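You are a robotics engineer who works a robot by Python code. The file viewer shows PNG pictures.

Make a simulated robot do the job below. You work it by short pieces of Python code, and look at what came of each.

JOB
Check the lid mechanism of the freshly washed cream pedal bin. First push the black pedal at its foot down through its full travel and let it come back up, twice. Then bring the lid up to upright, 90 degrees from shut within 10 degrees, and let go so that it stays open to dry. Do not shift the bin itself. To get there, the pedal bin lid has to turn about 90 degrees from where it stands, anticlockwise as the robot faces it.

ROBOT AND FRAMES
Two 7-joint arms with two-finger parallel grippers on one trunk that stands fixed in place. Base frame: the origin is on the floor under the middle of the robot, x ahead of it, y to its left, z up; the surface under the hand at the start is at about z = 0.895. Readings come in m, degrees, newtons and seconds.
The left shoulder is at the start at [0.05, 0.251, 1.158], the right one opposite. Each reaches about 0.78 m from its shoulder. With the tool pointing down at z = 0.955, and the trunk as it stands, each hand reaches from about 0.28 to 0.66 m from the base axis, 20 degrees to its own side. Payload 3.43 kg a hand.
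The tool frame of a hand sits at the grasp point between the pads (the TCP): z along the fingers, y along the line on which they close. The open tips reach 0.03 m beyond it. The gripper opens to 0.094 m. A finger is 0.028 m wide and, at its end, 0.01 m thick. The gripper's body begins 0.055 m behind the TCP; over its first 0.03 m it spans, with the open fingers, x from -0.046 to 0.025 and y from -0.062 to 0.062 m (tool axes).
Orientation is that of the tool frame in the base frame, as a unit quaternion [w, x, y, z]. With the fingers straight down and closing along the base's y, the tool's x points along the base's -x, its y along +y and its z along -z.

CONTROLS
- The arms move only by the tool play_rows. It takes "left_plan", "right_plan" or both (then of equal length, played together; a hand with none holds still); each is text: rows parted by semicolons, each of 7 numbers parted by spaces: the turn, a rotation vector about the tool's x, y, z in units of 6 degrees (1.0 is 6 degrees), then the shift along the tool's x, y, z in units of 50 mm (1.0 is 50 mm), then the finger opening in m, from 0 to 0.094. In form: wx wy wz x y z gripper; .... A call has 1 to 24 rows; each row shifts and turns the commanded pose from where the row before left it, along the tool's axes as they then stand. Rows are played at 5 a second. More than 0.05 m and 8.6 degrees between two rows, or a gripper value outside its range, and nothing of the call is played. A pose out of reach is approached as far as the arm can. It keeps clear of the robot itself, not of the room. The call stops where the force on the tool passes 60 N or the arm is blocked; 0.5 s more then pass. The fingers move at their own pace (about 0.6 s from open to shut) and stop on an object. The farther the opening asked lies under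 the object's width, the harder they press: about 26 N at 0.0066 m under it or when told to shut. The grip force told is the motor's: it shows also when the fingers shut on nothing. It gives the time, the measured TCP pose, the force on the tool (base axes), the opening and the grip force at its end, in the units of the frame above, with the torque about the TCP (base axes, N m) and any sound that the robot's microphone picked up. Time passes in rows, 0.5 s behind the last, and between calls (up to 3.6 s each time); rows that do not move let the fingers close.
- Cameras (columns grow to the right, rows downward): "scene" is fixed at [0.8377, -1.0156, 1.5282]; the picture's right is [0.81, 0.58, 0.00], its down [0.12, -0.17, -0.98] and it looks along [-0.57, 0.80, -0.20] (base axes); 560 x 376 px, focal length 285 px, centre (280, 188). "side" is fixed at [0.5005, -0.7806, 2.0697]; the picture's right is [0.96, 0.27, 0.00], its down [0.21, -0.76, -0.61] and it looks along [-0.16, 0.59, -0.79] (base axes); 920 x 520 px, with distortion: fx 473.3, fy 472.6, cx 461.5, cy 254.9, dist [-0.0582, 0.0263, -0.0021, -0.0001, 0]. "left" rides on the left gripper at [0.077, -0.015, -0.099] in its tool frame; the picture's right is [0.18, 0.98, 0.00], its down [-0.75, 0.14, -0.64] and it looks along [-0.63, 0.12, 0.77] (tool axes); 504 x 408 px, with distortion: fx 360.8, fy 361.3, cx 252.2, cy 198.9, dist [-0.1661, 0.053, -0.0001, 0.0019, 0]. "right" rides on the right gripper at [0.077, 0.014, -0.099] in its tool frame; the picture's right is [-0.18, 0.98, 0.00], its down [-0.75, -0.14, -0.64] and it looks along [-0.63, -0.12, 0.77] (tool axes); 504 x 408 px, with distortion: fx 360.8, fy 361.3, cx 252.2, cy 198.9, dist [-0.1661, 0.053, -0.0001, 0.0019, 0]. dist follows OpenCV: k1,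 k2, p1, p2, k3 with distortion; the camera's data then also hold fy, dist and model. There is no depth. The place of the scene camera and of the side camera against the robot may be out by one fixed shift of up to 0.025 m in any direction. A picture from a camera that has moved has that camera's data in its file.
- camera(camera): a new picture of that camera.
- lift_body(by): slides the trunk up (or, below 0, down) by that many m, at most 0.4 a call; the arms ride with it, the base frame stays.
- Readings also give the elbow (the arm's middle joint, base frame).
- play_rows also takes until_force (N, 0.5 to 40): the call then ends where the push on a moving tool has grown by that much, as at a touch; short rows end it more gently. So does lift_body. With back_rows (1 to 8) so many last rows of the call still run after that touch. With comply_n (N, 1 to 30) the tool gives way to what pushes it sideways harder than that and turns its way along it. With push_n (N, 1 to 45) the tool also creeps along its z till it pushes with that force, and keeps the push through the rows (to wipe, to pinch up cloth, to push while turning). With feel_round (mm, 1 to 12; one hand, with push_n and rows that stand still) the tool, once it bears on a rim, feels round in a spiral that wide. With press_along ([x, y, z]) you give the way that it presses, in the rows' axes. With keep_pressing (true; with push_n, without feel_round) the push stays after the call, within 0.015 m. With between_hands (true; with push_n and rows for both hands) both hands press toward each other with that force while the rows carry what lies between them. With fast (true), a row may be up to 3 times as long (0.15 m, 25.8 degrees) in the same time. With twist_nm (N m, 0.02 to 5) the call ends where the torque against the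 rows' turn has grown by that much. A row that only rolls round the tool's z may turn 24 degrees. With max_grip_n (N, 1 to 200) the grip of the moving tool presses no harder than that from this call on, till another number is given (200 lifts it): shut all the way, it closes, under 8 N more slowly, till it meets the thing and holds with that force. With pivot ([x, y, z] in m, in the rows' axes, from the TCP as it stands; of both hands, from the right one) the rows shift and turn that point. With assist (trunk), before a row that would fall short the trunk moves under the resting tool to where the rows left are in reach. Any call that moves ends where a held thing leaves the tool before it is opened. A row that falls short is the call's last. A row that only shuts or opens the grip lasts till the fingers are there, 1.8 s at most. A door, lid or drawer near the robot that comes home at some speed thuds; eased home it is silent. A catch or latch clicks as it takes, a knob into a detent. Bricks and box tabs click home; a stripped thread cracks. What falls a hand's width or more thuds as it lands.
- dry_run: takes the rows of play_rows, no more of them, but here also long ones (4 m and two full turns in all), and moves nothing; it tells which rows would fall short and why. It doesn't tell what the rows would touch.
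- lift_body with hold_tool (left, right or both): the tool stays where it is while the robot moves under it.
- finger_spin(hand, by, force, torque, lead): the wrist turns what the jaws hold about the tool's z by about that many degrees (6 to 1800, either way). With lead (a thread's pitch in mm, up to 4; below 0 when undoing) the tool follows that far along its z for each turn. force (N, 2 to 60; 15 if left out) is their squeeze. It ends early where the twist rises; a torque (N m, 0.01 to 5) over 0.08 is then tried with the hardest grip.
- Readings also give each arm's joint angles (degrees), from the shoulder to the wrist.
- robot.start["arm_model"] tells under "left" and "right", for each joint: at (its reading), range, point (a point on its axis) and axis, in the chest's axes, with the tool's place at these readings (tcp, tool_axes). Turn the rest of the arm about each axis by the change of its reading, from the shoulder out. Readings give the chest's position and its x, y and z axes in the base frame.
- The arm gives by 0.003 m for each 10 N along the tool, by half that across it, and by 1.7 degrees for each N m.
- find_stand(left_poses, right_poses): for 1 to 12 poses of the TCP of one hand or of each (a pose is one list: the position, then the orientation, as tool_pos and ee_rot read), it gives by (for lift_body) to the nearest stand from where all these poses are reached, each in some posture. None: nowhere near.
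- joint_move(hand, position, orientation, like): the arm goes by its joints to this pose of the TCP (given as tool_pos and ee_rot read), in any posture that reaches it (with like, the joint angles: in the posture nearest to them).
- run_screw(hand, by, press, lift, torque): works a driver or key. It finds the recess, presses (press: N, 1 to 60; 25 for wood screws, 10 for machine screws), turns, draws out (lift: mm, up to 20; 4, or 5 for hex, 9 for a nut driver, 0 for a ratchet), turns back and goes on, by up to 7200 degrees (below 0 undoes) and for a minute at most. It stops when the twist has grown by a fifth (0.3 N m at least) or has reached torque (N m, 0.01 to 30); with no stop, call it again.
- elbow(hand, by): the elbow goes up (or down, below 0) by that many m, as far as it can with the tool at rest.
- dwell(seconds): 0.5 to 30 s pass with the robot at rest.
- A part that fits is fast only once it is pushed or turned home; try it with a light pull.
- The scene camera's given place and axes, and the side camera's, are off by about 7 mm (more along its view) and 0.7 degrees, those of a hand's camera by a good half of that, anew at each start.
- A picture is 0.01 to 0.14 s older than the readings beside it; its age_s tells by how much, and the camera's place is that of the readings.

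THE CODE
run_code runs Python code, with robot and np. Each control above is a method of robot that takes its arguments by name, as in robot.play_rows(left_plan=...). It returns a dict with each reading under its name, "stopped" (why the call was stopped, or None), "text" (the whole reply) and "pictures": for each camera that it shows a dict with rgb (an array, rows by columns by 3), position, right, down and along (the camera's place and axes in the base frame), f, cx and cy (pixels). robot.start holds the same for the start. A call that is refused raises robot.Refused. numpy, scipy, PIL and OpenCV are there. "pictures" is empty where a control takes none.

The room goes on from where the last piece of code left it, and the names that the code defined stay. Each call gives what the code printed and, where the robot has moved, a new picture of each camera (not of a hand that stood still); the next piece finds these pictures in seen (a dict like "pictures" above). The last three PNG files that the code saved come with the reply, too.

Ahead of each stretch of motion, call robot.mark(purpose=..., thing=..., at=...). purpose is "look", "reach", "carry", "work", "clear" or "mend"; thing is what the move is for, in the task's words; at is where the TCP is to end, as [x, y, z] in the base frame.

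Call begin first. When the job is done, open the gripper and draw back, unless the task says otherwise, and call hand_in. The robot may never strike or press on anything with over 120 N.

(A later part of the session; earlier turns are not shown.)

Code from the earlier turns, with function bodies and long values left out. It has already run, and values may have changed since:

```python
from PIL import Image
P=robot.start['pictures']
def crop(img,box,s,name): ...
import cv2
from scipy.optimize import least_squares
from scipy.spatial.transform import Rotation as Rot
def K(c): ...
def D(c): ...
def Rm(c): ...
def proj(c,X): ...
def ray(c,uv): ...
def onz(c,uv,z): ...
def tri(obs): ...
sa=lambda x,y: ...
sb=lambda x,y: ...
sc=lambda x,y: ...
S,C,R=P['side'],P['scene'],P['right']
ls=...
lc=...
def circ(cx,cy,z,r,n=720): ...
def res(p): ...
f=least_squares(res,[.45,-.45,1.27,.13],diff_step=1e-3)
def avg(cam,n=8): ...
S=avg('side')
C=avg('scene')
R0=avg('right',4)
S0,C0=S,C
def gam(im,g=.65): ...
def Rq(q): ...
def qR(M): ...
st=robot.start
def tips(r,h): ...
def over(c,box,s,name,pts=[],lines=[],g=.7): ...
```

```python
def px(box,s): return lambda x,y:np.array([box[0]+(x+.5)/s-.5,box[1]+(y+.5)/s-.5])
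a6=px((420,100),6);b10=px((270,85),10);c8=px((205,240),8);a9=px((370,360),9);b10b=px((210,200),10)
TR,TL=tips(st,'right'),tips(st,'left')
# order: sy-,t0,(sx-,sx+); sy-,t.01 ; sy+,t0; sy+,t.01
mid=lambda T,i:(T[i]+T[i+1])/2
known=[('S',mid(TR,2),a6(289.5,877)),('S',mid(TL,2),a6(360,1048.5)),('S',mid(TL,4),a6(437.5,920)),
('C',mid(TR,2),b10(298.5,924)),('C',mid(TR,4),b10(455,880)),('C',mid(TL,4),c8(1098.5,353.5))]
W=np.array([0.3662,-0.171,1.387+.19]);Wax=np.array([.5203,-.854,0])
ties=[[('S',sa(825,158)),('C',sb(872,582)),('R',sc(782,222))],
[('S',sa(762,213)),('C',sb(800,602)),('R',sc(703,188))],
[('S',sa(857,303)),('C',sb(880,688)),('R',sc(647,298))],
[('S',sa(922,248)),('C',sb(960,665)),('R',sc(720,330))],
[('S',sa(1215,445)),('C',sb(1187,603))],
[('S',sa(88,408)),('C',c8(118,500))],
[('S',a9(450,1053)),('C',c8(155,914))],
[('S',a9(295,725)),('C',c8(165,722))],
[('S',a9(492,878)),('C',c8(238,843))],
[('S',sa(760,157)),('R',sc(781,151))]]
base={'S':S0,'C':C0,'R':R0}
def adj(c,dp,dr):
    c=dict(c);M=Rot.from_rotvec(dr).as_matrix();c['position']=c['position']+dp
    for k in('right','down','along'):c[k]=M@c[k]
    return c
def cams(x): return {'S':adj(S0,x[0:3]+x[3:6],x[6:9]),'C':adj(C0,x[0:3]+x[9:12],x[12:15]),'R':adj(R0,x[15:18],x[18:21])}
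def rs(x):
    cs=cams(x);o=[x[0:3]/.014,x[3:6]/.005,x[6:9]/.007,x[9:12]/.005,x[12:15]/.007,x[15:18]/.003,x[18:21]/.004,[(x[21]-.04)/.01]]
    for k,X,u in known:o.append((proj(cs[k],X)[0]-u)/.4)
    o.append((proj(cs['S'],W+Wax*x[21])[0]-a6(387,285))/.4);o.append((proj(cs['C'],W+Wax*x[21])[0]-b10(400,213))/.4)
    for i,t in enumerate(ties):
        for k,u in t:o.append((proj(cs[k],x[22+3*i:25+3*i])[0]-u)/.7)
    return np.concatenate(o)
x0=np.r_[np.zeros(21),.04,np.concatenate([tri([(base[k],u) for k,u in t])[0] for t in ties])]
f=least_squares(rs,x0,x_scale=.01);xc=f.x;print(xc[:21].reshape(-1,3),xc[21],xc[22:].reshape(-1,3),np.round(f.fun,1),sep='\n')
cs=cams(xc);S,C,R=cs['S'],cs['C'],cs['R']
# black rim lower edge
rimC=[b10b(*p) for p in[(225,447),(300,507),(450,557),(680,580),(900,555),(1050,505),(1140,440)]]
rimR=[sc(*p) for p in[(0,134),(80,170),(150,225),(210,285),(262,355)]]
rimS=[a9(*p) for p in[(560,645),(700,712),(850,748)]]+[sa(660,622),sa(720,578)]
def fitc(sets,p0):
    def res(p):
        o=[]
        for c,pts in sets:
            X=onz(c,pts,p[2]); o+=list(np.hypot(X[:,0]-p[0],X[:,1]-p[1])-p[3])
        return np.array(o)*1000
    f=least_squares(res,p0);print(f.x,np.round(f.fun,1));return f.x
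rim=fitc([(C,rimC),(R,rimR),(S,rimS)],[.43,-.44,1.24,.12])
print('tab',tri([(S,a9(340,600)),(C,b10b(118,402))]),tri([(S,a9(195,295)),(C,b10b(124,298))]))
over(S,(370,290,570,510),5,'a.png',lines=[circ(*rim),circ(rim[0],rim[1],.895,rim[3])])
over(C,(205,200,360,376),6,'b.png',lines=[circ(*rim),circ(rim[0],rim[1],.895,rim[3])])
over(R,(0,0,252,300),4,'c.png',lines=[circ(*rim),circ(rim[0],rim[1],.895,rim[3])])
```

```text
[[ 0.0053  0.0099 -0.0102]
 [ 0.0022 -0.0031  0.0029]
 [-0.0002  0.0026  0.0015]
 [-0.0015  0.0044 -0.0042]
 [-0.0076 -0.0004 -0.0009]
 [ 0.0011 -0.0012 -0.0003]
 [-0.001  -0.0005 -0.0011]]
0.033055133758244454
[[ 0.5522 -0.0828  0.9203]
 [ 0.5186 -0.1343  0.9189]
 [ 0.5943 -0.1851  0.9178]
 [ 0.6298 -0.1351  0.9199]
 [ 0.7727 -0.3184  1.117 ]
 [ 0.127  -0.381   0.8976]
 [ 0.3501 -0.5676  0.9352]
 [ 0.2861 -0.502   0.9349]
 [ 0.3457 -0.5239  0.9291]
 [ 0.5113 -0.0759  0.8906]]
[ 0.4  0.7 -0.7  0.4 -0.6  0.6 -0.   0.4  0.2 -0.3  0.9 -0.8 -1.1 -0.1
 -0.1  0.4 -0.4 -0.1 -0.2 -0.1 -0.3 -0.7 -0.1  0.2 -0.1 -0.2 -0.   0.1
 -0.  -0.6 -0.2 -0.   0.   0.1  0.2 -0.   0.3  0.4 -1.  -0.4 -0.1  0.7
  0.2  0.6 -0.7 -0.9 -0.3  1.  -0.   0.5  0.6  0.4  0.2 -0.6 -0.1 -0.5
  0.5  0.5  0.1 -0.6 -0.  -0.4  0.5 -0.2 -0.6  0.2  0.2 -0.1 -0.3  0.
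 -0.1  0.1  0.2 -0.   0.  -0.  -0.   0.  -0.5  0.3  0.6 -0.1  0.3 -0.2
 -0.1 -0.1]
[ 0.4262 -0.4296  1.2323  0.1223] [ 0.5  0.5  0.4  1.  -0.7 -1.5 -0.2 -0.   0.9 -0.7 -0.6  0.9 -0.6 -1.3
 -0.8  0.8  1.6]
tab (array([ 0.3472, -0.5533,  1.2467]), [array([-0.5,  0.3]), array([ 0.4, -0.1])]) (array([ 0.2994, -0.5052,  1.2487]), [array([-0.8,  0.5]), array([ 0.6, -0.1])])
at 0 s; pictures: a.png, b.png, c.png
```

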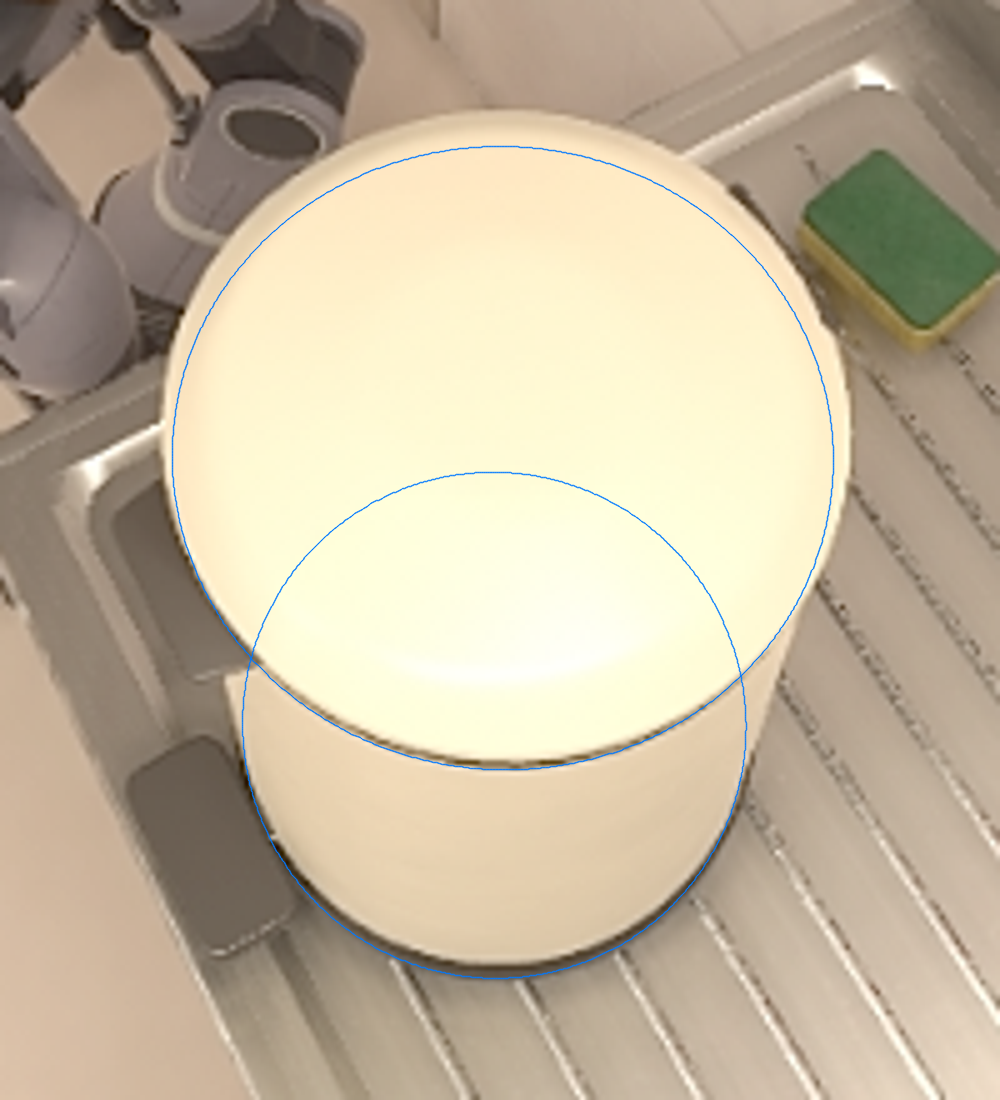

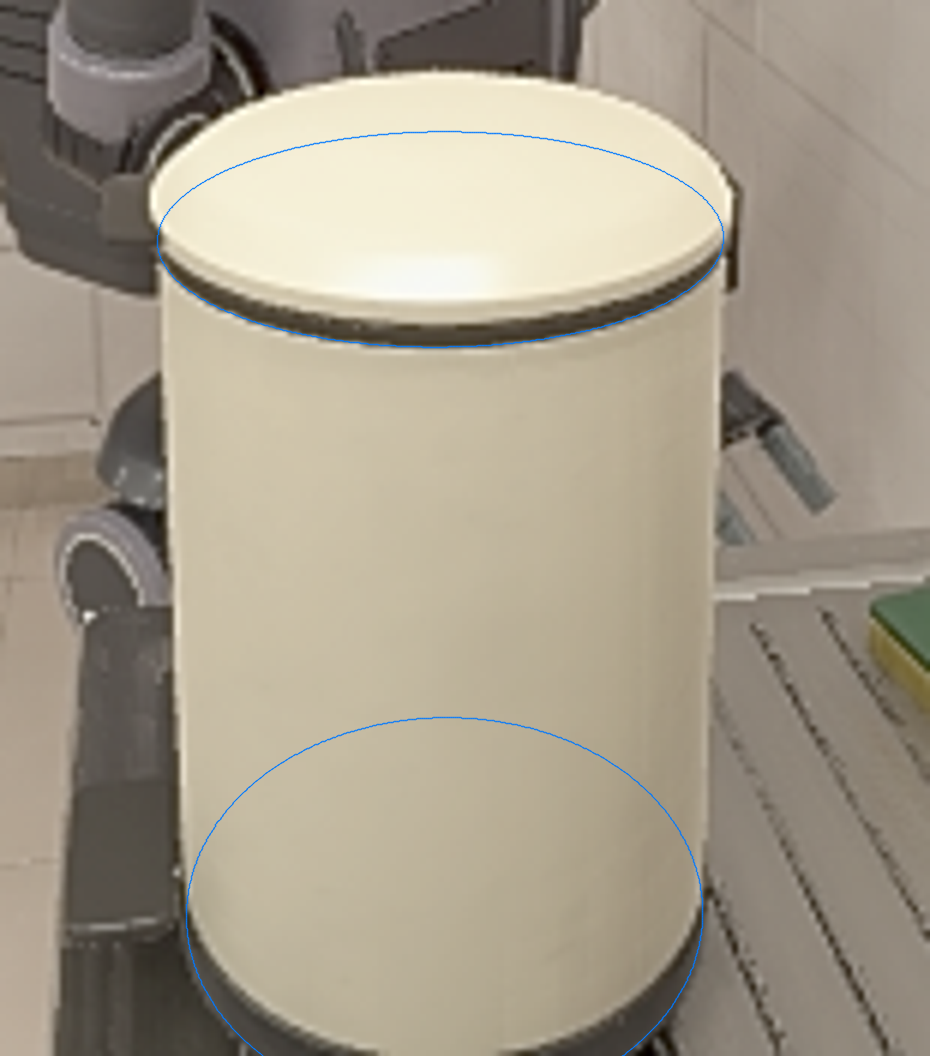

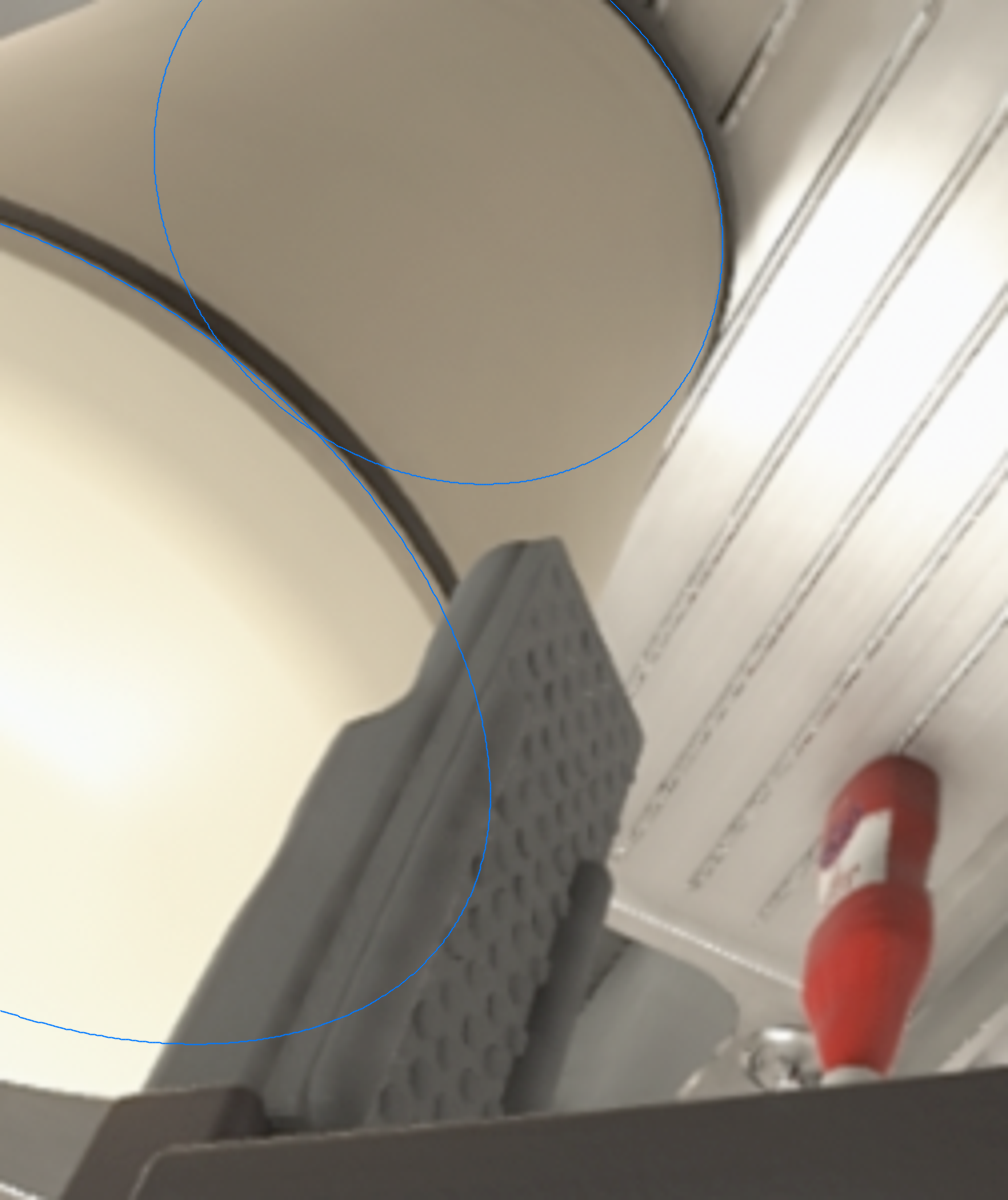

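```python
B=np.array([.426,-.429,0]);F=np.array([-.714,-.700,0]);F/=np.linalg.norm(F);Z=np.array([0,0,1.]);Sd=np.cross(Z,F)
print(Sd)
def W_(f,s,z): return B+f*F+s*Sd+z*Z
def fsz(X): X=np.array(X)-B;return np.stack([X@F,X@Sd,X@Z],-1)
am=st['arm_model']['right'];at=np.array(am['at']);rng=np.array(am['range']);pt=np.array(am['point']);ax=np.array(am['axis']);ax/=np.linalg.norm(ax,axis=1)[:,None]
def fk(q,cz=1.158):
    M=np.eye(3);t=np.zeros(3);ps=[]
    for i in range(7):
        ps.append(M@pt[i]+t)
        Ri=Rot.from_rotvec(ax[i]*np.radians(q[i]-at[i])).as_matrix()
        t=M@(pt[i]-Ri@pt[i])+t;M=M@Ri
    o=np.array([0,-.001,cz])
    return M@am['tcp']+t+o,M@np.array(am['tool_axes']).T,np.array(ps)+o
def ik(p,M,q0,cz=1.158,w=1e-4):
    def r(q):
        a,b,_=fk(q,cz);return np.r_[(a-p)*10,Rot.from_matrix(M.T@b).as_rotvec(),w*(q-q0)]
    f=least_squares(r,np.clip(q0,rng[:,0]+.6,rng[:,1]-.6),bounds=(rng[:,0]+.5,rng[:,1]-.5),max_nfev=60);return f.x,np.linalg.norm(f.fun[:6])
def frame(z,xh):
    z=z/np.linalg.norm(z);x=xh-z*(xh@z);x/=np.linalg.norm(x);return np.c_[x,np.cross(z,x),z]
def rows(p0,M0,poses):
    o=[]
    for p,M,g in poses:
        w=np.degrees(Rot.from_matrix(M0.T@M).as_rotvec())/6;d=M0.T@(p-p0)/.05
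        o.append(' '.join('%.4f'%a for a in np.r_[w,d,g]));p0,M0=p,M
    return '; '.join(o)
def pose(r): return np.array(r['right_tool_pos']),Rq(r['right_ee_rot'])
rs_=np.random.RandomState(0)
def sols(p,M,n=14):
    out=[]
    for i in range(n):
        q,e=ik(p,M,rs_.uniform(rng[:,0],rng[:,1]))
        if e<.01: out.append(q)
    for q in sorted(out,key=lambda q:q[0]): print('  ',q.round(),'elbow',fsz(fk(q)[2][3]).round(2))
for nm,xh in(('x=-s',-Sd),('x=+f',F),('x=-X',F-Sd)):
    M=frame(-Z-.5*F+.3*Sd,xh);p=W_(.155,0,.935)-.03*M[:,2];print('pedal',nm);sols(p,M)
for nm,xh in(('x=+f',F),('x=-f',-F)):
    M=frame(Sd-.45*F,xh);p=W_(.142,-.01,1.248)-.03*M[:,2];print('tab',nm);sols(p,M)
    Q=Rot.from_rotvec(-Sd*np.pi/2).as_matrix();H=W_(-.128,0,1.25);print('up',fsz(H+Q@(p-H)));sols(H+Q@(p-H),Q@M)
```

```text
[ 0.7001 -0.7141  0.    ]
pedal x=-s
   [ -37.   51.   60.  115. -101.   87. -140.] elbow [ 0.38 -0.29  1.01]
   [ -19.   43.   57.  115. -111.  102. -144.] elbow [ 0.33 -0.28  0.96]
   [ -17.  144.  -56.  115. -124.  -31.  -65.] elbow [ 0.22 -0.2   1.37]
   [  -4.   35.   57.  115. -122.  114. -151.] elbow [ 0.28 -0.26  0.92]
   [  0. 135. -57. 115.  19.  21. 145.] elbow [ 0.29 -0.22  1.36]
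   [ 12. 130. -59. 115. -12.  20. 171.] elbow [ 0.33 -0.24  1.33]
   [  29.  125.  -65.  115.  -45.   26. -161.] elbow [ 0.37 -0.25  1.3 ]
   [ 79. 119. -90. 115. 102. -50.  40.] elbow [ 0.42 -0.28  1.18]
   [  80.    7.   91.  115.  -58. -114.  -66.] elbow [-0.02 -0.15  1.11]
   [  93.  119.  -98.  115.  -83.   57. -139.] elbow [ 0.42 -0.29  1.15]
   [  96.    8.  100.  115.  -70. -100.  -73.] elbow [-0.02 -0.14  1.18]
pedal x=+f
   [-60.  57.  68. 115.  88. -72. -55.] elbow [ 0.41 -0.29  1.08]
   [-55.  56.  66. 115. -94.  75. 124.] elbow [ 0.41 -0.29  1.07]
   [-35.  50.  59. 115.  77. -89. -58.] elbow [ 0.38 -0.29  1.  ]
   [-22. 146. -57. 115.  63.  36.  13.] elbow [ 0.2  -0.19  1.37]
   [ -19.  145.  -57.  115. -121.  -33. -164.] elbow [ 0.21 -0.2   1.37]
   [ -18.   42.   57.  115.   68. -102.  -62.] elbow [ 0.33 -0.28  0.96]
   [ 74. 119. -88. 115. 104. -48. -58.] elbow [ 0.42 -0.28  1.19]
   [125.  17. 114. 115.  91.  70.   4.] elbow [ 0.05 -0.15  1.31]
   [ 150.   30.  122.  115. -109.  -43. -171.] elbow [ 0.16 -0.18  1.37]
   [ 151.   30.  122.  115. -109.  -43. -171.] elbow [ 0.16 -0.18  1.37]
   [151.  30. 122. 115.  71.  42.   9.] elbow [ 0.17 -0.18  1.37]
pedal x=-X
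   [-65.  58.  71. 115.  90. -68.  -4.] elbow [ 0.42 -0.29  1.09]
   [-44.  53.  62. 115.  82. -82.  -5.] elbow [ 0.4  -0.29  1.03]
   [ -17.  144.  -56.  115. -123.  -32. -112.] elbow [ 0.22 -0.2   1.37]
   [ -4. 137. -57. 115.  30.  22.  90.] elbow [ 0.28 -0.22  1.36]
   [ 15. 129. -60. 115. 162. -21. -49.] elbow [ 0.34 -0.24  1.33]
   [ 18. 128. -61. 115. -26.  22. 137.] elbow [ 0.35 -0.24  1.32]
   [ 18. 128. -61. 115. -26.  22. 137.] elbow [ 0.35 -0.24  1.32]
   [ 49. 121. -74. 115. 117. -36. -14.] elbow [ 0.4  -0.27  1.25]
   [108.  11. 106. 115. 102.  87.  57.] elbow [ 0.   -0.14  1.24]
   [160.  35. 123. 115.  60.  34.  66.] elbow [ 0.21 -0.2   1.38]
   [169.  40. 124. 115.  45.  26.  77.] elbow [ 0.25 -0.21  1.37]
tab x=+f
up [-0.126  -0.0374  1.5323]
   [123. -11.  10.  45. 123. 105.  10.] elbow [-0.06 -0.26  1.33]
   [ 124.  -14.   18.   45.  -65. -102. -171.] elbow [-0.07 -0.28  1.34]
   [129. -22.  42.  45.  92.  93.   6.] elbow [-0.07 -0.31  1.35]
   [ 134.   13.  -61.   45. -157.  114.   38.] elbow [ 0.03 -0.21  1.37]
tab x=-f
up [-0.126  -0.0374  1.5323]
   [ 123.   -8.    2.   45.  131.  108. -168.] elbow [-0.05 -0.25  1.33]
   [ 123.  -10.    9.   45.  -55. -106.   11.] elbow [-0.06 -0.26  1.33]
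   [ 124.  -14.   18.   45.  114.  102. -171.] elbow [-0.07 -0.28  1.34]
   [126. -18.  31.  45. -78. -98.   7.] elbow [-0.07 -0.3   1.34]
   [ 131.   11.  -52.   45.   13. -114.   34.] elbow [ 0.02 -0.21  1.36]
   [ 137.   14.  -69.   45.   32. -112.   41.] elbow [ 0.04 -0.21  1.38]
   [ 144.   16.  -88.   45. -129.  107. -133.] elbow [ 0.07 -0.23  1.4 ]
   [ 147.   15.  -97.   45.   59. -105.   48.] elbow [ 0.07 -0.24  1.4 ]
   [ 150.   15. -104.   45. -115.  102. -130.] elbow [ 0.08 -0.24  1.41]
at 0 s; pictures: none, as the robot has not moved
```

```python
from scipy.interpolate import CubicSpline
from scipy.spatial.transform import Slerp
p0,M0=pose(st)
Mp=frame(-Z-.6*F+.35*Sd,-Sd)
tipP=W_(.155,0,.935)
pre=tipP-.03*Mp[:,2]+.05*Z
print(fsz(p0),fsz(pre),Mp)
def path(keys,n,ease=True):
    P_=np.array([k[0] for k in keys]);d=np.r_[0,np.cumsum(np.linalg.norm(np.diff(P_,axis=0),axis=1))];d/=d[-1]
    cs=CubicSpline(d,P_,bc_type='natural');sl=Slerp(d,Rot.from_matrix([k[1] for k in keys]))
    v=np.ones(n)
    if ease: v[0]=v[-1]=.35;v[1]=v[-2]=.7
    t=np.clip(np.cumsum(v)/v.sum(),0,1)
    return [(cs(u),sl(u).as_matrix(),float(np.interp(u,d,[k[2] for k in keys]))) for u in t]
sl=Slerp([0,1],Rot.from_matrix([M0,Mp]))
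keys=[(p0,M0,.0939),(W_(.07,-.17,1.31),sl(.4).as_matrix(),.05),(W_(.2,-.08,1.17),sl(.8).as_matrix(),0),(pre,Mp,0)]
pl=path(keys,20)
r=robot.dry_run(right_plan=rows(p0,M0,pl));print(r['text']);print({k:v for k,v in r.items() if k!='text'})
q=at.copy()
for p,M,g in pl:
    q,e=ik(p,M,q,w=3e-4);ps=fk(q)[2];print(fsz(p).round(2),q.round(),round(e,3),'elb',fsz(ps[3]).round(2),'wr',ps[5].round(2))
for like in ([93,119,-98,115,-83,57,-139],[49,121,-74,115,-63,36,-150]):
    qt,e=ik(pre,Mp,np.array(like,float));print(qt.round(),e)
    for u in np.linspace(0,1,11):
        a,b,ps=fk(at+(qt-at)*u);print('  ',fsz(a).round(2),a.round(2),fsz(ps[3]).round(2))
```

```text
[-0.1379 -0.2261  1.387 ] [ 0.1698 -0.0086  1.0096] [[-0.5649  0.6123  0.5531]
 [ 0.7875  0.6003  0.1397]
 [-0.2465  0.5145 -0.8213]]
right hand would fall short: row 6, 7, 8, 9, 10, 11, 12 (row 6: joint 1, 6 at its end (1 is at the shoulder); short by 0.006 m and 1.0 degrees; another posture of the arm reaches the last pose; with assist the robot looks for a place from which the rows are in reach)
{'stopped': None, 'right hand would fall short': 'row 6, 7, 8, 9, 10, 11, 12 (row 6: joint 1, 6 at its end (1 is at the shoulder); short by 0.006 m and 1.0 degrees; another posture of the arm reaches the last pose; with assist the robot looks for a place from which the rows are in reach)', 'pictures': {}}
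[-0.13 -0.22  1.38] [ 166.   13. -137.   62.  -21.  114. -148.] 0.0 elb [ 0.12 -0.29  1.44] wr [ 0.36 -0.18  1.57]
[-0.1  -0.22  1.38] [ 169.   18. -139.   69.  -22.  111. -145.] 0.0 elb [ 0.15 -0.29  1.44] wr [ 0.34 -0.2   1.57]
[-0.07 -0.21  1.37] [ 169.   29. -130.   78.  -30.  111. -136.] 0.0 elb [ 0.19 -0.25  1.42] wr [ 0.32 -0.24  1.56]
[-0.04 -0.2   1.36] [ 169.   38. -124.   85.  -35.  112. -129.] 0.0 elb [ 0.23 -0.23  1.4 ] wr [ 0.29 -0.27  1.55]
[-0.01 -0.2   1.35] [ 169.   47. -119.   91.  -39.  114. -123.] 0.0 elb [ 0.25 -0.21  1.37] wr [ 0.27 -0.3   1.53]
[ 0.02 -0.19  1.33] [ 169.   56. -114.   97.  -43.  114. -118.] 0.037 elb [ 0.28 -0.19  1.33] wr [ 0.25 -0.33  1.52]
[ 0.05 -0.18  1.32] [ 169.   66. -110.  103.  -46.  114. -115.] 0.117 elb [ 0.31 -0.18  1.29] wr [ 0.22 -0.37  1.5 ]
[ 0.08 -0.17  1.3 ] [ 169.   76. -107.  107.  -50.  114. -113.] 0.209 elb [ 0.33 -0.17  1.25] wr [ 0.2  -0.41  1.47]
[ 0.11 -0.15  1.29] [ 169.   86. -103.  111.  -54.  114. -113.] 0.304 elb [ 0.34 -0.17  1.2 ] wr [ 0.17 -0.44  1.44]
[ 0.14 -0.14  1.27] [  49.  118.   -2.  109.  -47.  106. -132.] 0.002 elb [ 0.39 -0.27  1.26] wr [ 0.17 -0.45  1.44]
[ 0.16 -0.12  1.24] [  61.  120.  -17.  111.  -50.  104. -135.] 0.0 elb [ 0.41 -0.28  1.24] wr [ 0.16 -0.48  1.42]
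[ 0.18 -0.11  1.22] [  69.  123.  -30.  112.  -52.   99. -139.] 0.0 elb [ 0.42 -0.3   1.23] wr [ 0.15 -0.51  1.39]
[ 0.19 -0.09  1.19] [  74.  126.  -40.  113.  -54.   94. -142.] 0.0 elb [ 0.43 -0.32  1.22] wr [ 0.14 -0.53  1.36]
[ 0.2  -0.08  1.17] [  77.  128.  -49.  114.  -57.   88. -144.] 0.0 elb [ 0.43 -0.33  1.21] wr [ 0.14 -0.54  1.33]
[ 0.2  -0.06  1.14] [  78.  129.  -56.  115.  -59.   82. -146.] 0.0 elb [ 0.43 -0.33  1.2 ] wr [ 0.15 -0.56  1.3 ]
[ 0.2  -0.05  1.11] [  79.  129.  -63.  116.  -62.   75. -146.] 0.0 elb [ 0.43 -0.33  1.2 ] wr [ 0.16 -0.56  1.27]
[ 0.19 -0.04  1.07] [  79.  127.  -70.  116.  -64.   68. -145.] 0.0 elb [ 0.43 -0.33  1.2 ] wr [ 0.17 -0.57  1.24]
[ 0.18 -0.02  1.04] [  78.  125.  -76.  116.  -67.   61. -144.] 0.0 elb [ 0.43 -0.32  1.19] wr [ 0.18 -0.57  1.2 ]
[ 0.17 -0.01  1.02] [  78.  123.  -80.  116.  -69.   55. -143.] 0.0 elb [ 0.43 -0.31  1.19] wr [ 0.19 -0.57  1.18]
[ 0.17 -0.01  1.01] [  78.  122.  -82.  115.  -70.   53. -142.] 0.0 elb [ 0.43 -0.3   1.19] wr [ 0.19 -0.57  1.17]
[  96.  122.  -91.  115.  -78.   62. -139.] 5.819279702205568e-06
   [-0.14 -0.23  1.39] [ 0.37 -0.17  1.39] [ 0.11 -0.29  1.44]
   [-0.13 -0.17  1.34] [ 0.4  -0.21  1.34] [ 0.13 -0.23  1.41]
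   [-0.12 -0.13  1.29] [ 0.42 -0.25  1.29] [ 0.15 -0.19  1.38]
   [-0.11 -0.09  1.24] [ 0.44 -0.28  1.24] [ 0.18 -0.15  1.33]
   [-0.09 -0.06  1.19] [ 0.45 -0.32  1.19] [ 0.21 -0.13  1.28]
   [-0.07 -0.04  1.15] [ 0.44 -0.35  1.15] [ 0.25 -0.12  1.24]
   [-0.03 -0.02  1.1 ] [ 0.43 -0.39  1.1 ] [ 0.29 -0.13  1.2 ]
   [ 0.01 -0.01  1.06] [ 0.41 -0.43  1.06] [ 0.33 -0.16  1.16]
   [ 0.06 -0.    1.04] [ 0.38 -0.47  1.04] [ 0.37 -0.2   1.14]
   [ 0.11 -0.    1.02] [ 0.34 -0.5   1.02] [ 0.4  -0.24  1.14]
   [ 0.17 -0.01  1.01] [ 0.3  -0.54  1.01] [ 0.43 -0.3   1.14]
[  54.  125.  -72.  115.  -56.   40. -151.] 9.511717829438854e-06
   [-0.14 -0.23  1.39] [ 0.37 -0.17  1.39] [ 0.11 -0.29  1.44]
   [-0.15 -0.18  1.32] [ 0.41 -0.2   1.32] [ 0.12 -0.22  1.4 ]
   [-0.16 -0.14  1.26] [ 0.44 -0.22  1.26] [ 0.13 -0.16  1.35]
   [-0.15 -0.11  1.2 ] [ 0.46 -0.25  1.2 ] [ 0.16 -0.13  1.3 ]
   [-0.13 -0.08  1.14] [ 0.46 -0.28  1.14] [ 0.2  -0.11  1.24]
   [-0.1  -0.06  1.09] [ 0.46 -0.31  1.09] [ 0.25 -0.11  1.2 ]
   [-0.06 -0.04  1.04] [ 0.44 -0.36  1.04] [ 0.3  -0.13  1.17]
   [-0.01 -0.02  1.01] [ 0.41 -0.41  1.01] [ 0.34 -0.17  1.16]
   [ 0.05 -0.01  0.99] [ 0.38 -0.46  0.99] [ 0.38 -0.21  1.17]
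   [ 0.12 -0.01  0.99] [ 0.34 -0.5   0.99] [ 0.41 -0.25  1.2 ]
   [ 0.17 -0.01  1.01] [ 0.3  -0.54  1.01] [ 0.41 -0.3   1.25]
at 0 s; pictures: scene, side
```

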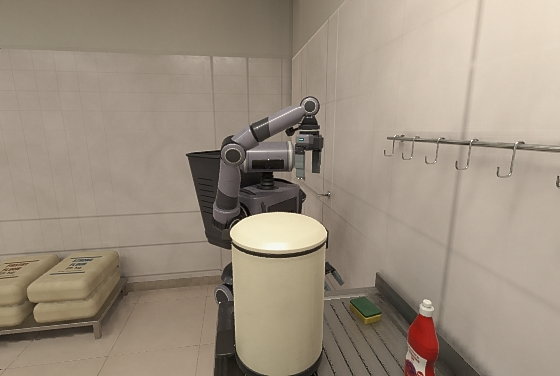

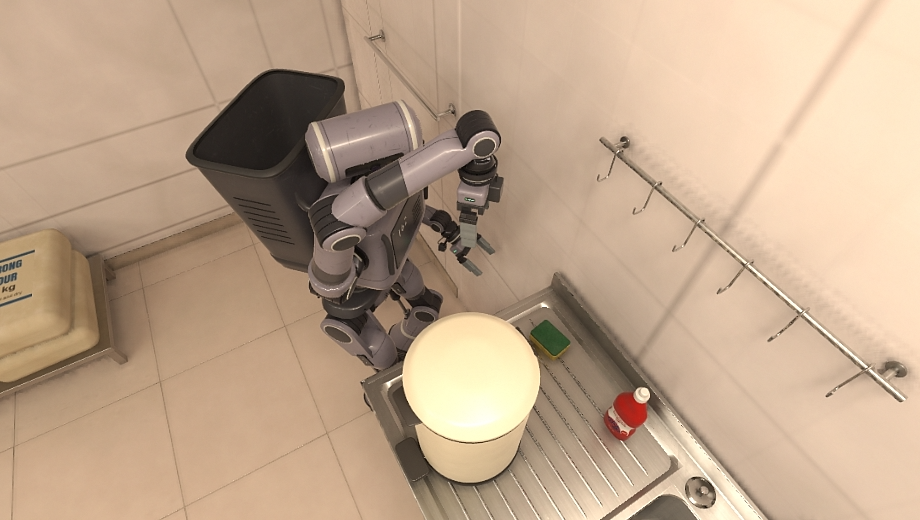

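```python
def test(keys,n=22,show=False):
    pl=path(keys,n)
    r=robot.dry_run(right_plan=rows(keys[0][0],keys[0][1],pl));print(r['text'])
    return pl
for tf,ts in((.6,.35),(.7,.45),(.8,.5)):
    Mp=frame(-Z-tf*F+ts*Sd,-Sd);pre=tipP-.03*Mp[:,2]+.04*Z
    sl=Slerp([0,1],Rot.from_matrix([M0,Mp]))
    for u in(.7,1):
        keys=[(p0,M0,.0939),(W_(.06,-.175,1.30),sl(u).as_matrix(),.05),(W_(.19,-.085,1.16),Mp,0),(pre,Mp,0)]
        print(tf,ts,u,end=' ');test(keys)
```

```text
0.6 0.35 0.7 right hand would fall short: row 9, 10, 11, 12, 13, 14 (row 9: joint 1, 6 at its end (1 is at the shoulder); short by 0.008 m and 1.0 degrees; another posture of the arm reaches the last pose; with assist the robot looks for a place from which the rows are in reach)
0.6 0.35 1 right hand would fall short: row 10, 11, 12, 13 (row 10: joint 1, 6 at its end (1 is at the shoulder); short by 0.01 m and 0.0 degrees; another posture of the arm reaches the last pose; with assist the robot looks for a place from which the rows are in reach)
0.7 0.45 0.7 right hand would fall short: row 10, 11, 12, 13 (row 10: joint 1, 6 at its end (1 is at the shoulder); short by 0.023 m and 2.0 degrees; another posture of the arm reaches the last pose; with assist the robot looks for a place from which the rows are in reach)
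0.7 0.45 1 every row is in reach
0.8 0.5 0.7 right hand would fall short: row 10, 11, 12 (row 10: joint 1, 6 at its end (1 is at the shoulder); short by 0.01 m and 1.0 degrees; another posture of the arm reaches the last pose; with assist the robot looks for a place from which the rows are in reach)
0.8 0.5 1 every row is in reach
at 0 s; pictures: scene, side
```

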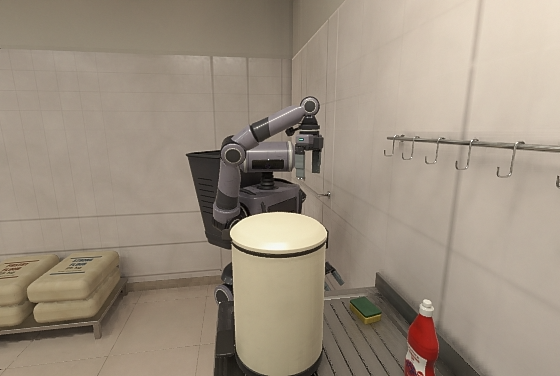

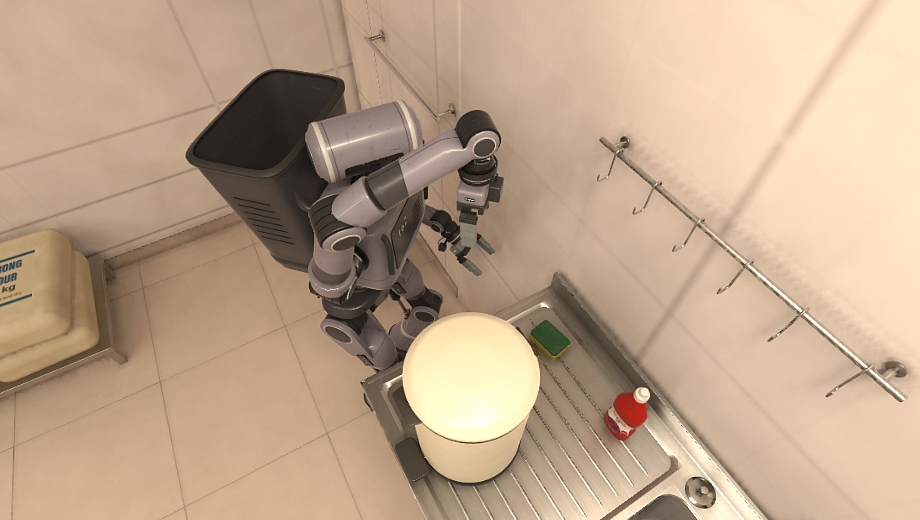

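```python
Mp=frame(-Z-.7*F+.45*Sd,-Sd)
corner=np.array([.012,-.008,.03])
hit=W_(.157,-.003,.935)-Mp@corner
pre=hit+.025*Z
keys=[(p0,M0,.0939),(W_(.06,-.175,1.30),Mp,.05),(W_(.19,-.085,1.16),Mp,0),(pre,Mp,0)]
pl=path(keys,22);plan=rows(p0,M0,pl)
d=robot.dry_run(right_plan=plan)['text'];print(d)
def show(r):
    p,M=pose(r);f_=np.array(r['right_ft_force'])
    print('t',r['time'],'stop',r['stopped'],'tcp fsz',fsz(p),'F fsz',np.round([f_@F,f_@Sd,f_[2]],1),'tq',r['right_torque'],'g',r['right_grip_width'],'q',r['right_joint angles'],'elb',fsz(r['right_elbow']).round(2),'chest',r['chest position'][2],{k:v for k,v in r.items() if 'sound' in k or 'heard' in k})
if 'every row' in d:
    robot.mark(purpose='reach',thing='black pedal',at=pre.tolist())
    r=robot.play_rows(right_plan=plan);show(r);print(r['text'],fsz(pre))
```

```text
every row is in reach
Traceback (most recent call last):
  File "code9", line 14, in <module>
    r=robot.play_rows(right_plan=plan);show(r);print(r['text'],fsz(pre))
Refused: row 3 steps farther than a row can; nothing moved
at 0 s; pictures: scene, side
```

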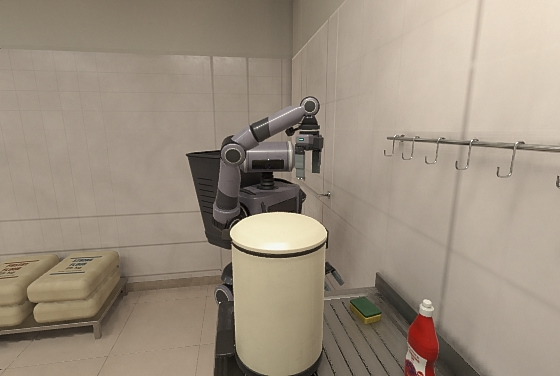

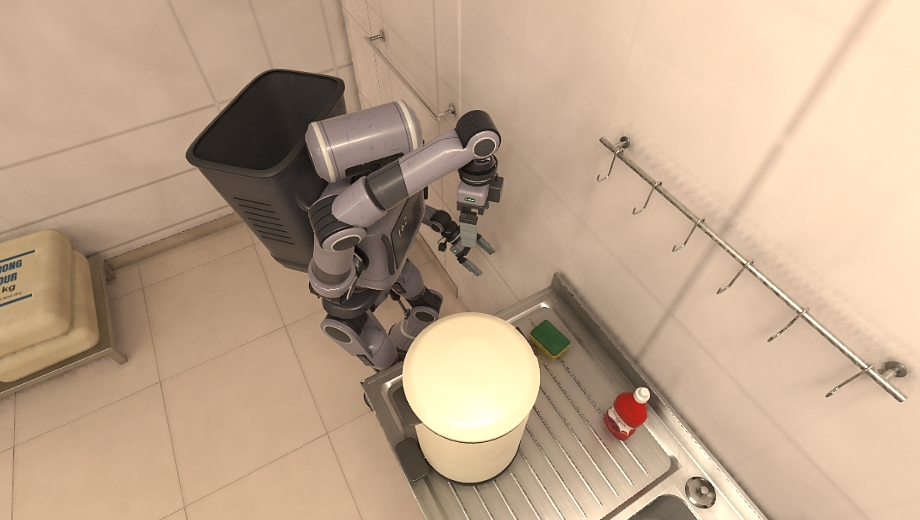

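```python
def respace(keys,n,wrot=.004):
    dense=[keys[0]]+path(keys,400,ease=False)
    c=np.r_[0,np.cumsum([max(np.linalg.norm(b[0]-a[0]),wrot*np.degrees(Rot.from_matrix(a[1].T@b[1]).magnitude())) for a,b in zip(dense,dense[1:])])]
    v=np.ones(n);v[0]=v[-1]=.4;v[1]=v[-2]=.75
    return [dense[min(400,int(np.searchsorted(c,u*c[-1]-1e-9)))] for u in np.cumsum(v)/v.sum()]
def steps(plan):
    a=np.array([[float(x) for x in r.split()] for r in plan.split(';')]);return np.linalg.norm(a[:,:3],axis=1).max()*6,np.linalg.norm(a[:,3:6],axis=1).max()*.05
pl=respace(keys,23);plan=rows(p0,M0,pl);print(steps(plan))
d=robot.dry_run(right_plan=plan)['text'];print(d)
if 'every row' in d:
    robot.mark(purpose='reach',thing='black pedal',at=pre.tolist())
    r=robot.play_rows(right_plan=plan);show(r);print(r['text'],fsz(pre))
```

```text
(np.float64(8.143005899543484), np.float64(0.032240599017387996))
every row is in reach
t 5.0 stop None tcp fsz [ 0.1689 -0.004   0.9906] F fsz [-1.  -0.3  0.6] tq [0.01, 0.01, -0.03] g 0.0 q [122.0, 127.1, -107.9, 115.2, -88.3, 68.7, -139.7] elb [ 0.42 -0.31  1.06] chest 1.1566 {}
time: 5.0
left_tool_pos: [0.3016, 0.2013, 0.7569]
left_ee_rot: [0.447, 0.091, 0.889, -0.046]
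left_ft_force: [0.5, 0.0, -0.3]
left_torque: [-0.03, 0.01, -0.02]
left_grip_width: 0.0939
left_grasp_force: 0.1
left_joint angles: [-40.3, 8.9, -8.8, 124.9, 0.3, -30.4, 1.0]
left_elbow: [-0.1255, 0.2915, 0.9203]
right_tool_pos: [0.3026, -0.5444, 0.9906]
right_ee_rot: [0.266, 0.411, 0.847, 0.208]
right_ft_force: [0.5, 0.9, 0.6]
right_torque: [0.01, 0.01, -0.03]
right_grip_width: 0.0
right_grasp_force: 20.5
right_joint angles: [122.0, 127.1, -107.9, 115.2, -88.3, 68.7, -139.7]
right_elbow: [-0.0873, -0.5013, 1.0649]
right joints allow a turn about the tool's z of: [310.0, -30.0]
trunk travel left (down, up): [-0.374, 0.058]
chest position: [0.0005, -0.0005, 1.1566]
chest axes: [[1.0, 0.0, 0.0], [0.0, 1.0, 0.0001], [0.0, -0.0001, 1.0]] [ 0.169  -0.0021  0.991 ]
at 5 s; pictures: scene, right, side
```

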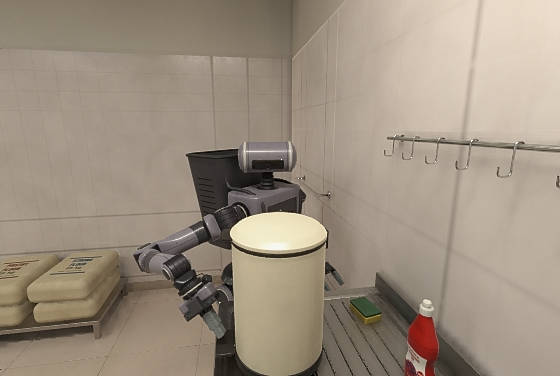

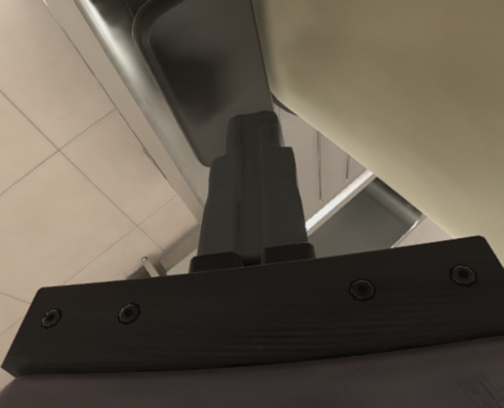

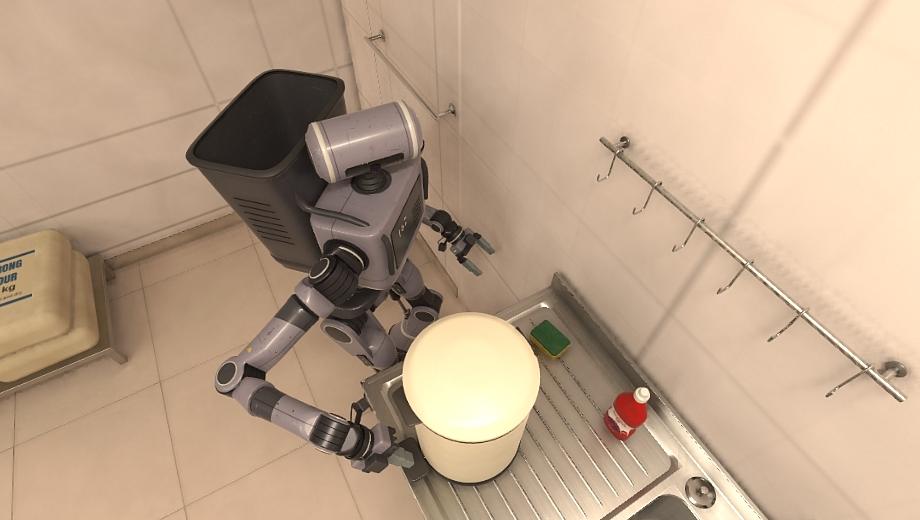

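```python
def cal(pics):
    o={}
    if 'side' in pics:o['S']=dict(S,rgb=pics['side']['rgb'])
    if 'scene' in pics:o['C']=dict(C,rgb=pics['scene']['rgb'])
    if 'right' in pics:o['R']=pics['right']
    return o
v=cal(seen);vpre=v
def rect(f0,f1,s0,s1,z):
    c=[W_(f0,s0,z),W_(f1,s0,z),W_(f1,s1,z),W_(f0,s1,z),W_(f0,s0,z)]
    return np.concatenate([np.linspace(a,b,8) for a,b in zip(c,c[1:])])
ped=rect(.128,.174,-.046,.046,.935)
T=tips(r,'right')
over(v['S'],(350,400,470,500),8,'a.png',[T],[ped],g=.55)
over(v['C'],(170,280,260,376),9,'b.png',[T],[ped],g=.55)
over(v['R'],(80,0,400,260),3.5,'c.png',[T,W_(.157,-.003,.935)],[ped],g=.55)
```

```text
at 5 s; pictures: a.png, b.png, c.png
```

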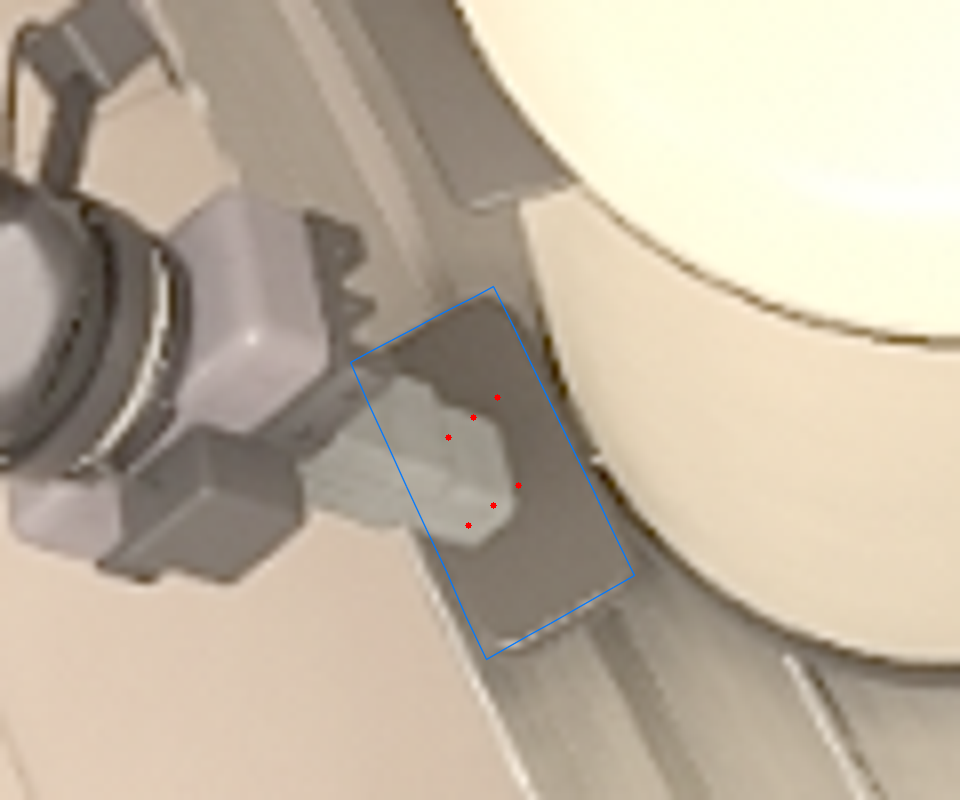

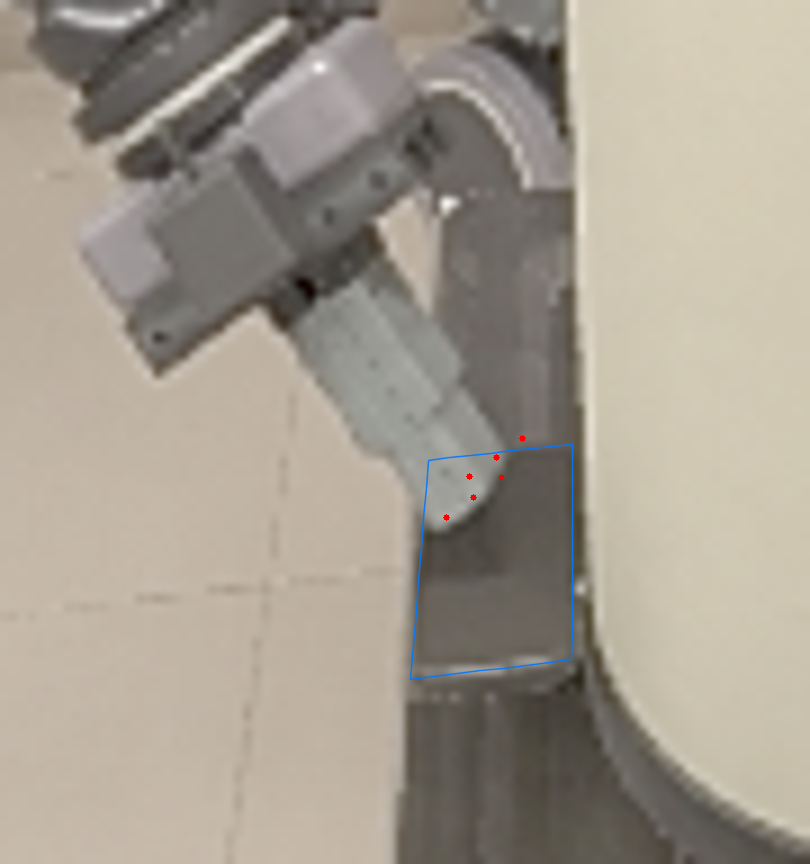

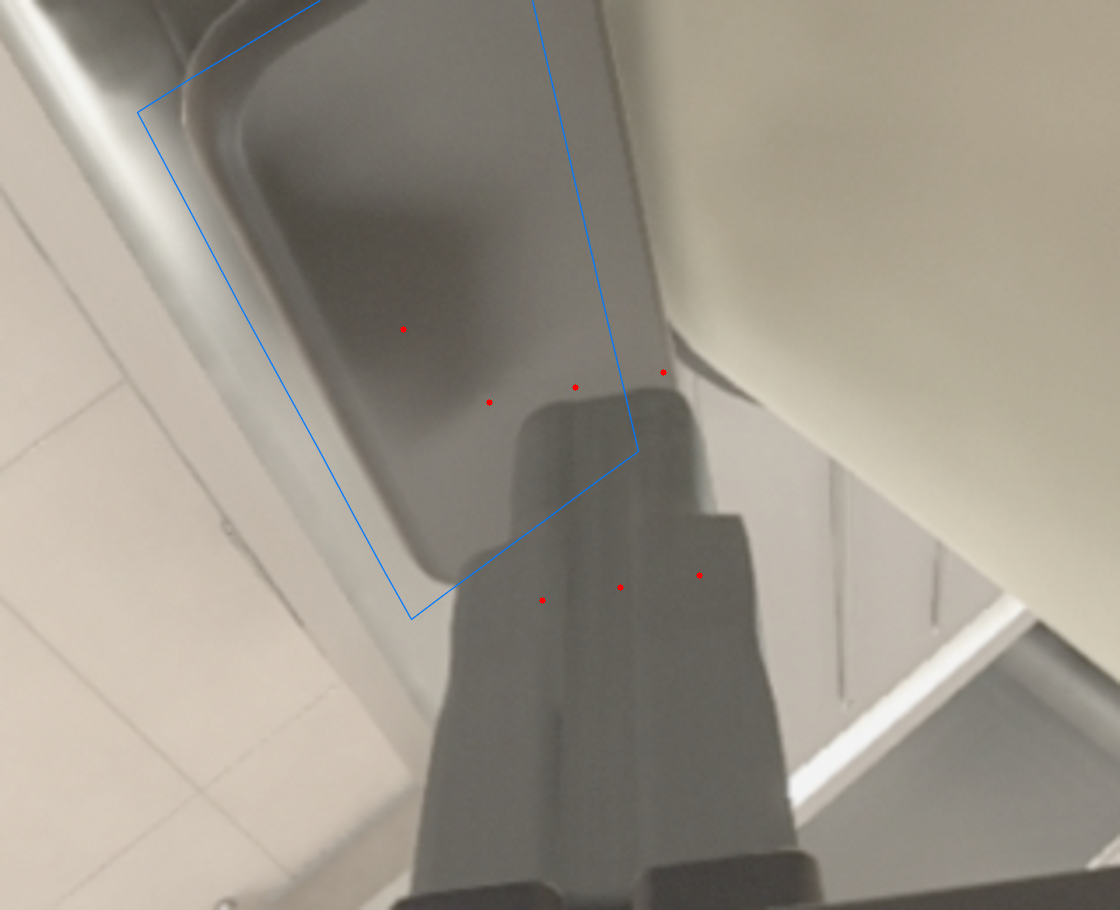

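```python
p,M=pose(r)
dz=[.005,.010,.015,.020,.024,.027,.030,.033,.036,.039]
pl=[(p-d*Z-.002*F*min(1,d/.02),M,0) for d in dz]
robot.mark(purpose='work',thing='black pedal',at=(p-.052*Z-.002*F).tolist())
r=robot.play_rows(right_plan=rows(p,M,pl),until_force=25);show(r);print(r['text'].split('chest axes')[1])
```

```text
t 7.5 stop None tcp fsz [ 0.1667 -0.0042  0.9604] F fsz [ 1.1 -0.5 13.5] tq [0.11, -0.07, 0.0] g 0.0 q [122.6, 128.9, -114.2, 114.6, -90.3, 63.2, -142.3] elb [ 0.42 -0.31  1.06] chest 1.1593 {}
: [[1.0, 0.0, 0.0009], [0.0, 1.0, -0.0012], [-0.0009, 0.0012, 1.0]]
at 8 s; pictures: scene, right, side
```

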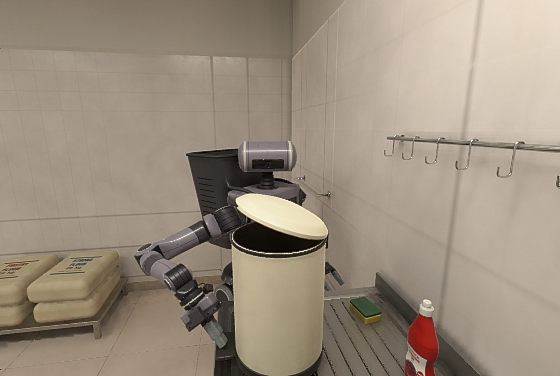

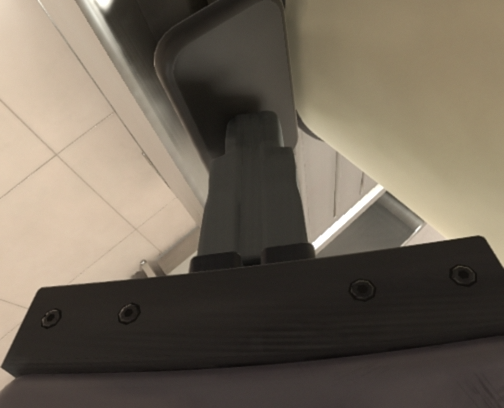

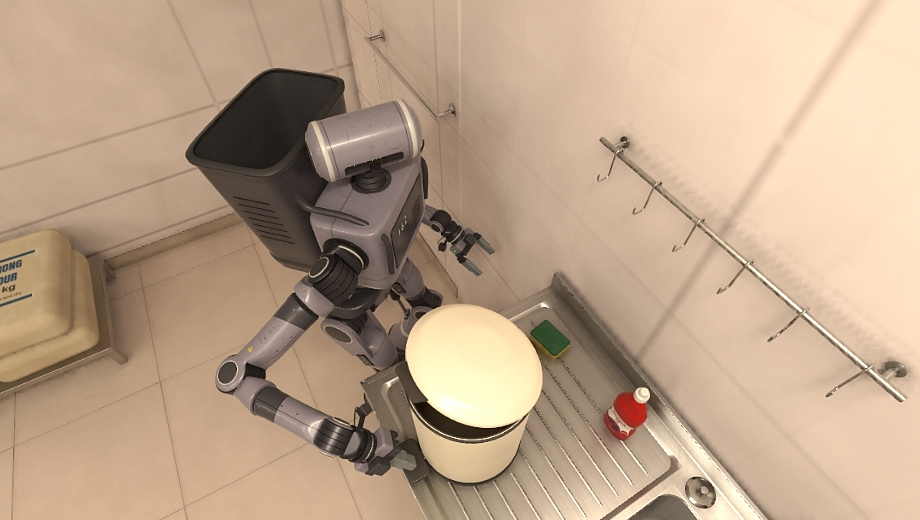

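```python
v20=cal(seen);r20=r
p,M=pose(r)
pl=[(p-d*Z,M,0) for d in np.arange(1,15)*.002]
robot.mark(purpose='work',thing='black pedal',at=(p-.018*Z).tolist())
r=robot.play_rows(right_plan=rows(p,M,pl),until_force=12);show(r);print(r['text'].split('chest axes')[1])
```

```text
t 11.1 stop stopped in row 13 (right hand): the force on the tool changed by as much as was asked; the commanded pose now lies on the row's line, as far along as the tool got tcp fsz [ 0.1658 -0.0033  0.9418] F fsz [-0.5 -2.3  6.1] tq [0.13, 0.04, 0.0] g 0.0 q [122.9, 129.6, -117.4, 113.7, -90.7, 60.5, -143.9] elb [ 0.41 -0.32  1.05] chest 1.1585 {'heard': 'click'}
: [[1.0, 0.0, 0.0004], [0.0, 1.0, -0.0009], [-0.0004, 0.0009, 1.0]]
heard: click
stopped in row 13 (right hand): the force on the tool changed by as much as was asked; the commanded pose now lies on the row's line, as far along as the tool got
at 11 s; pictures: scene, right, side
```

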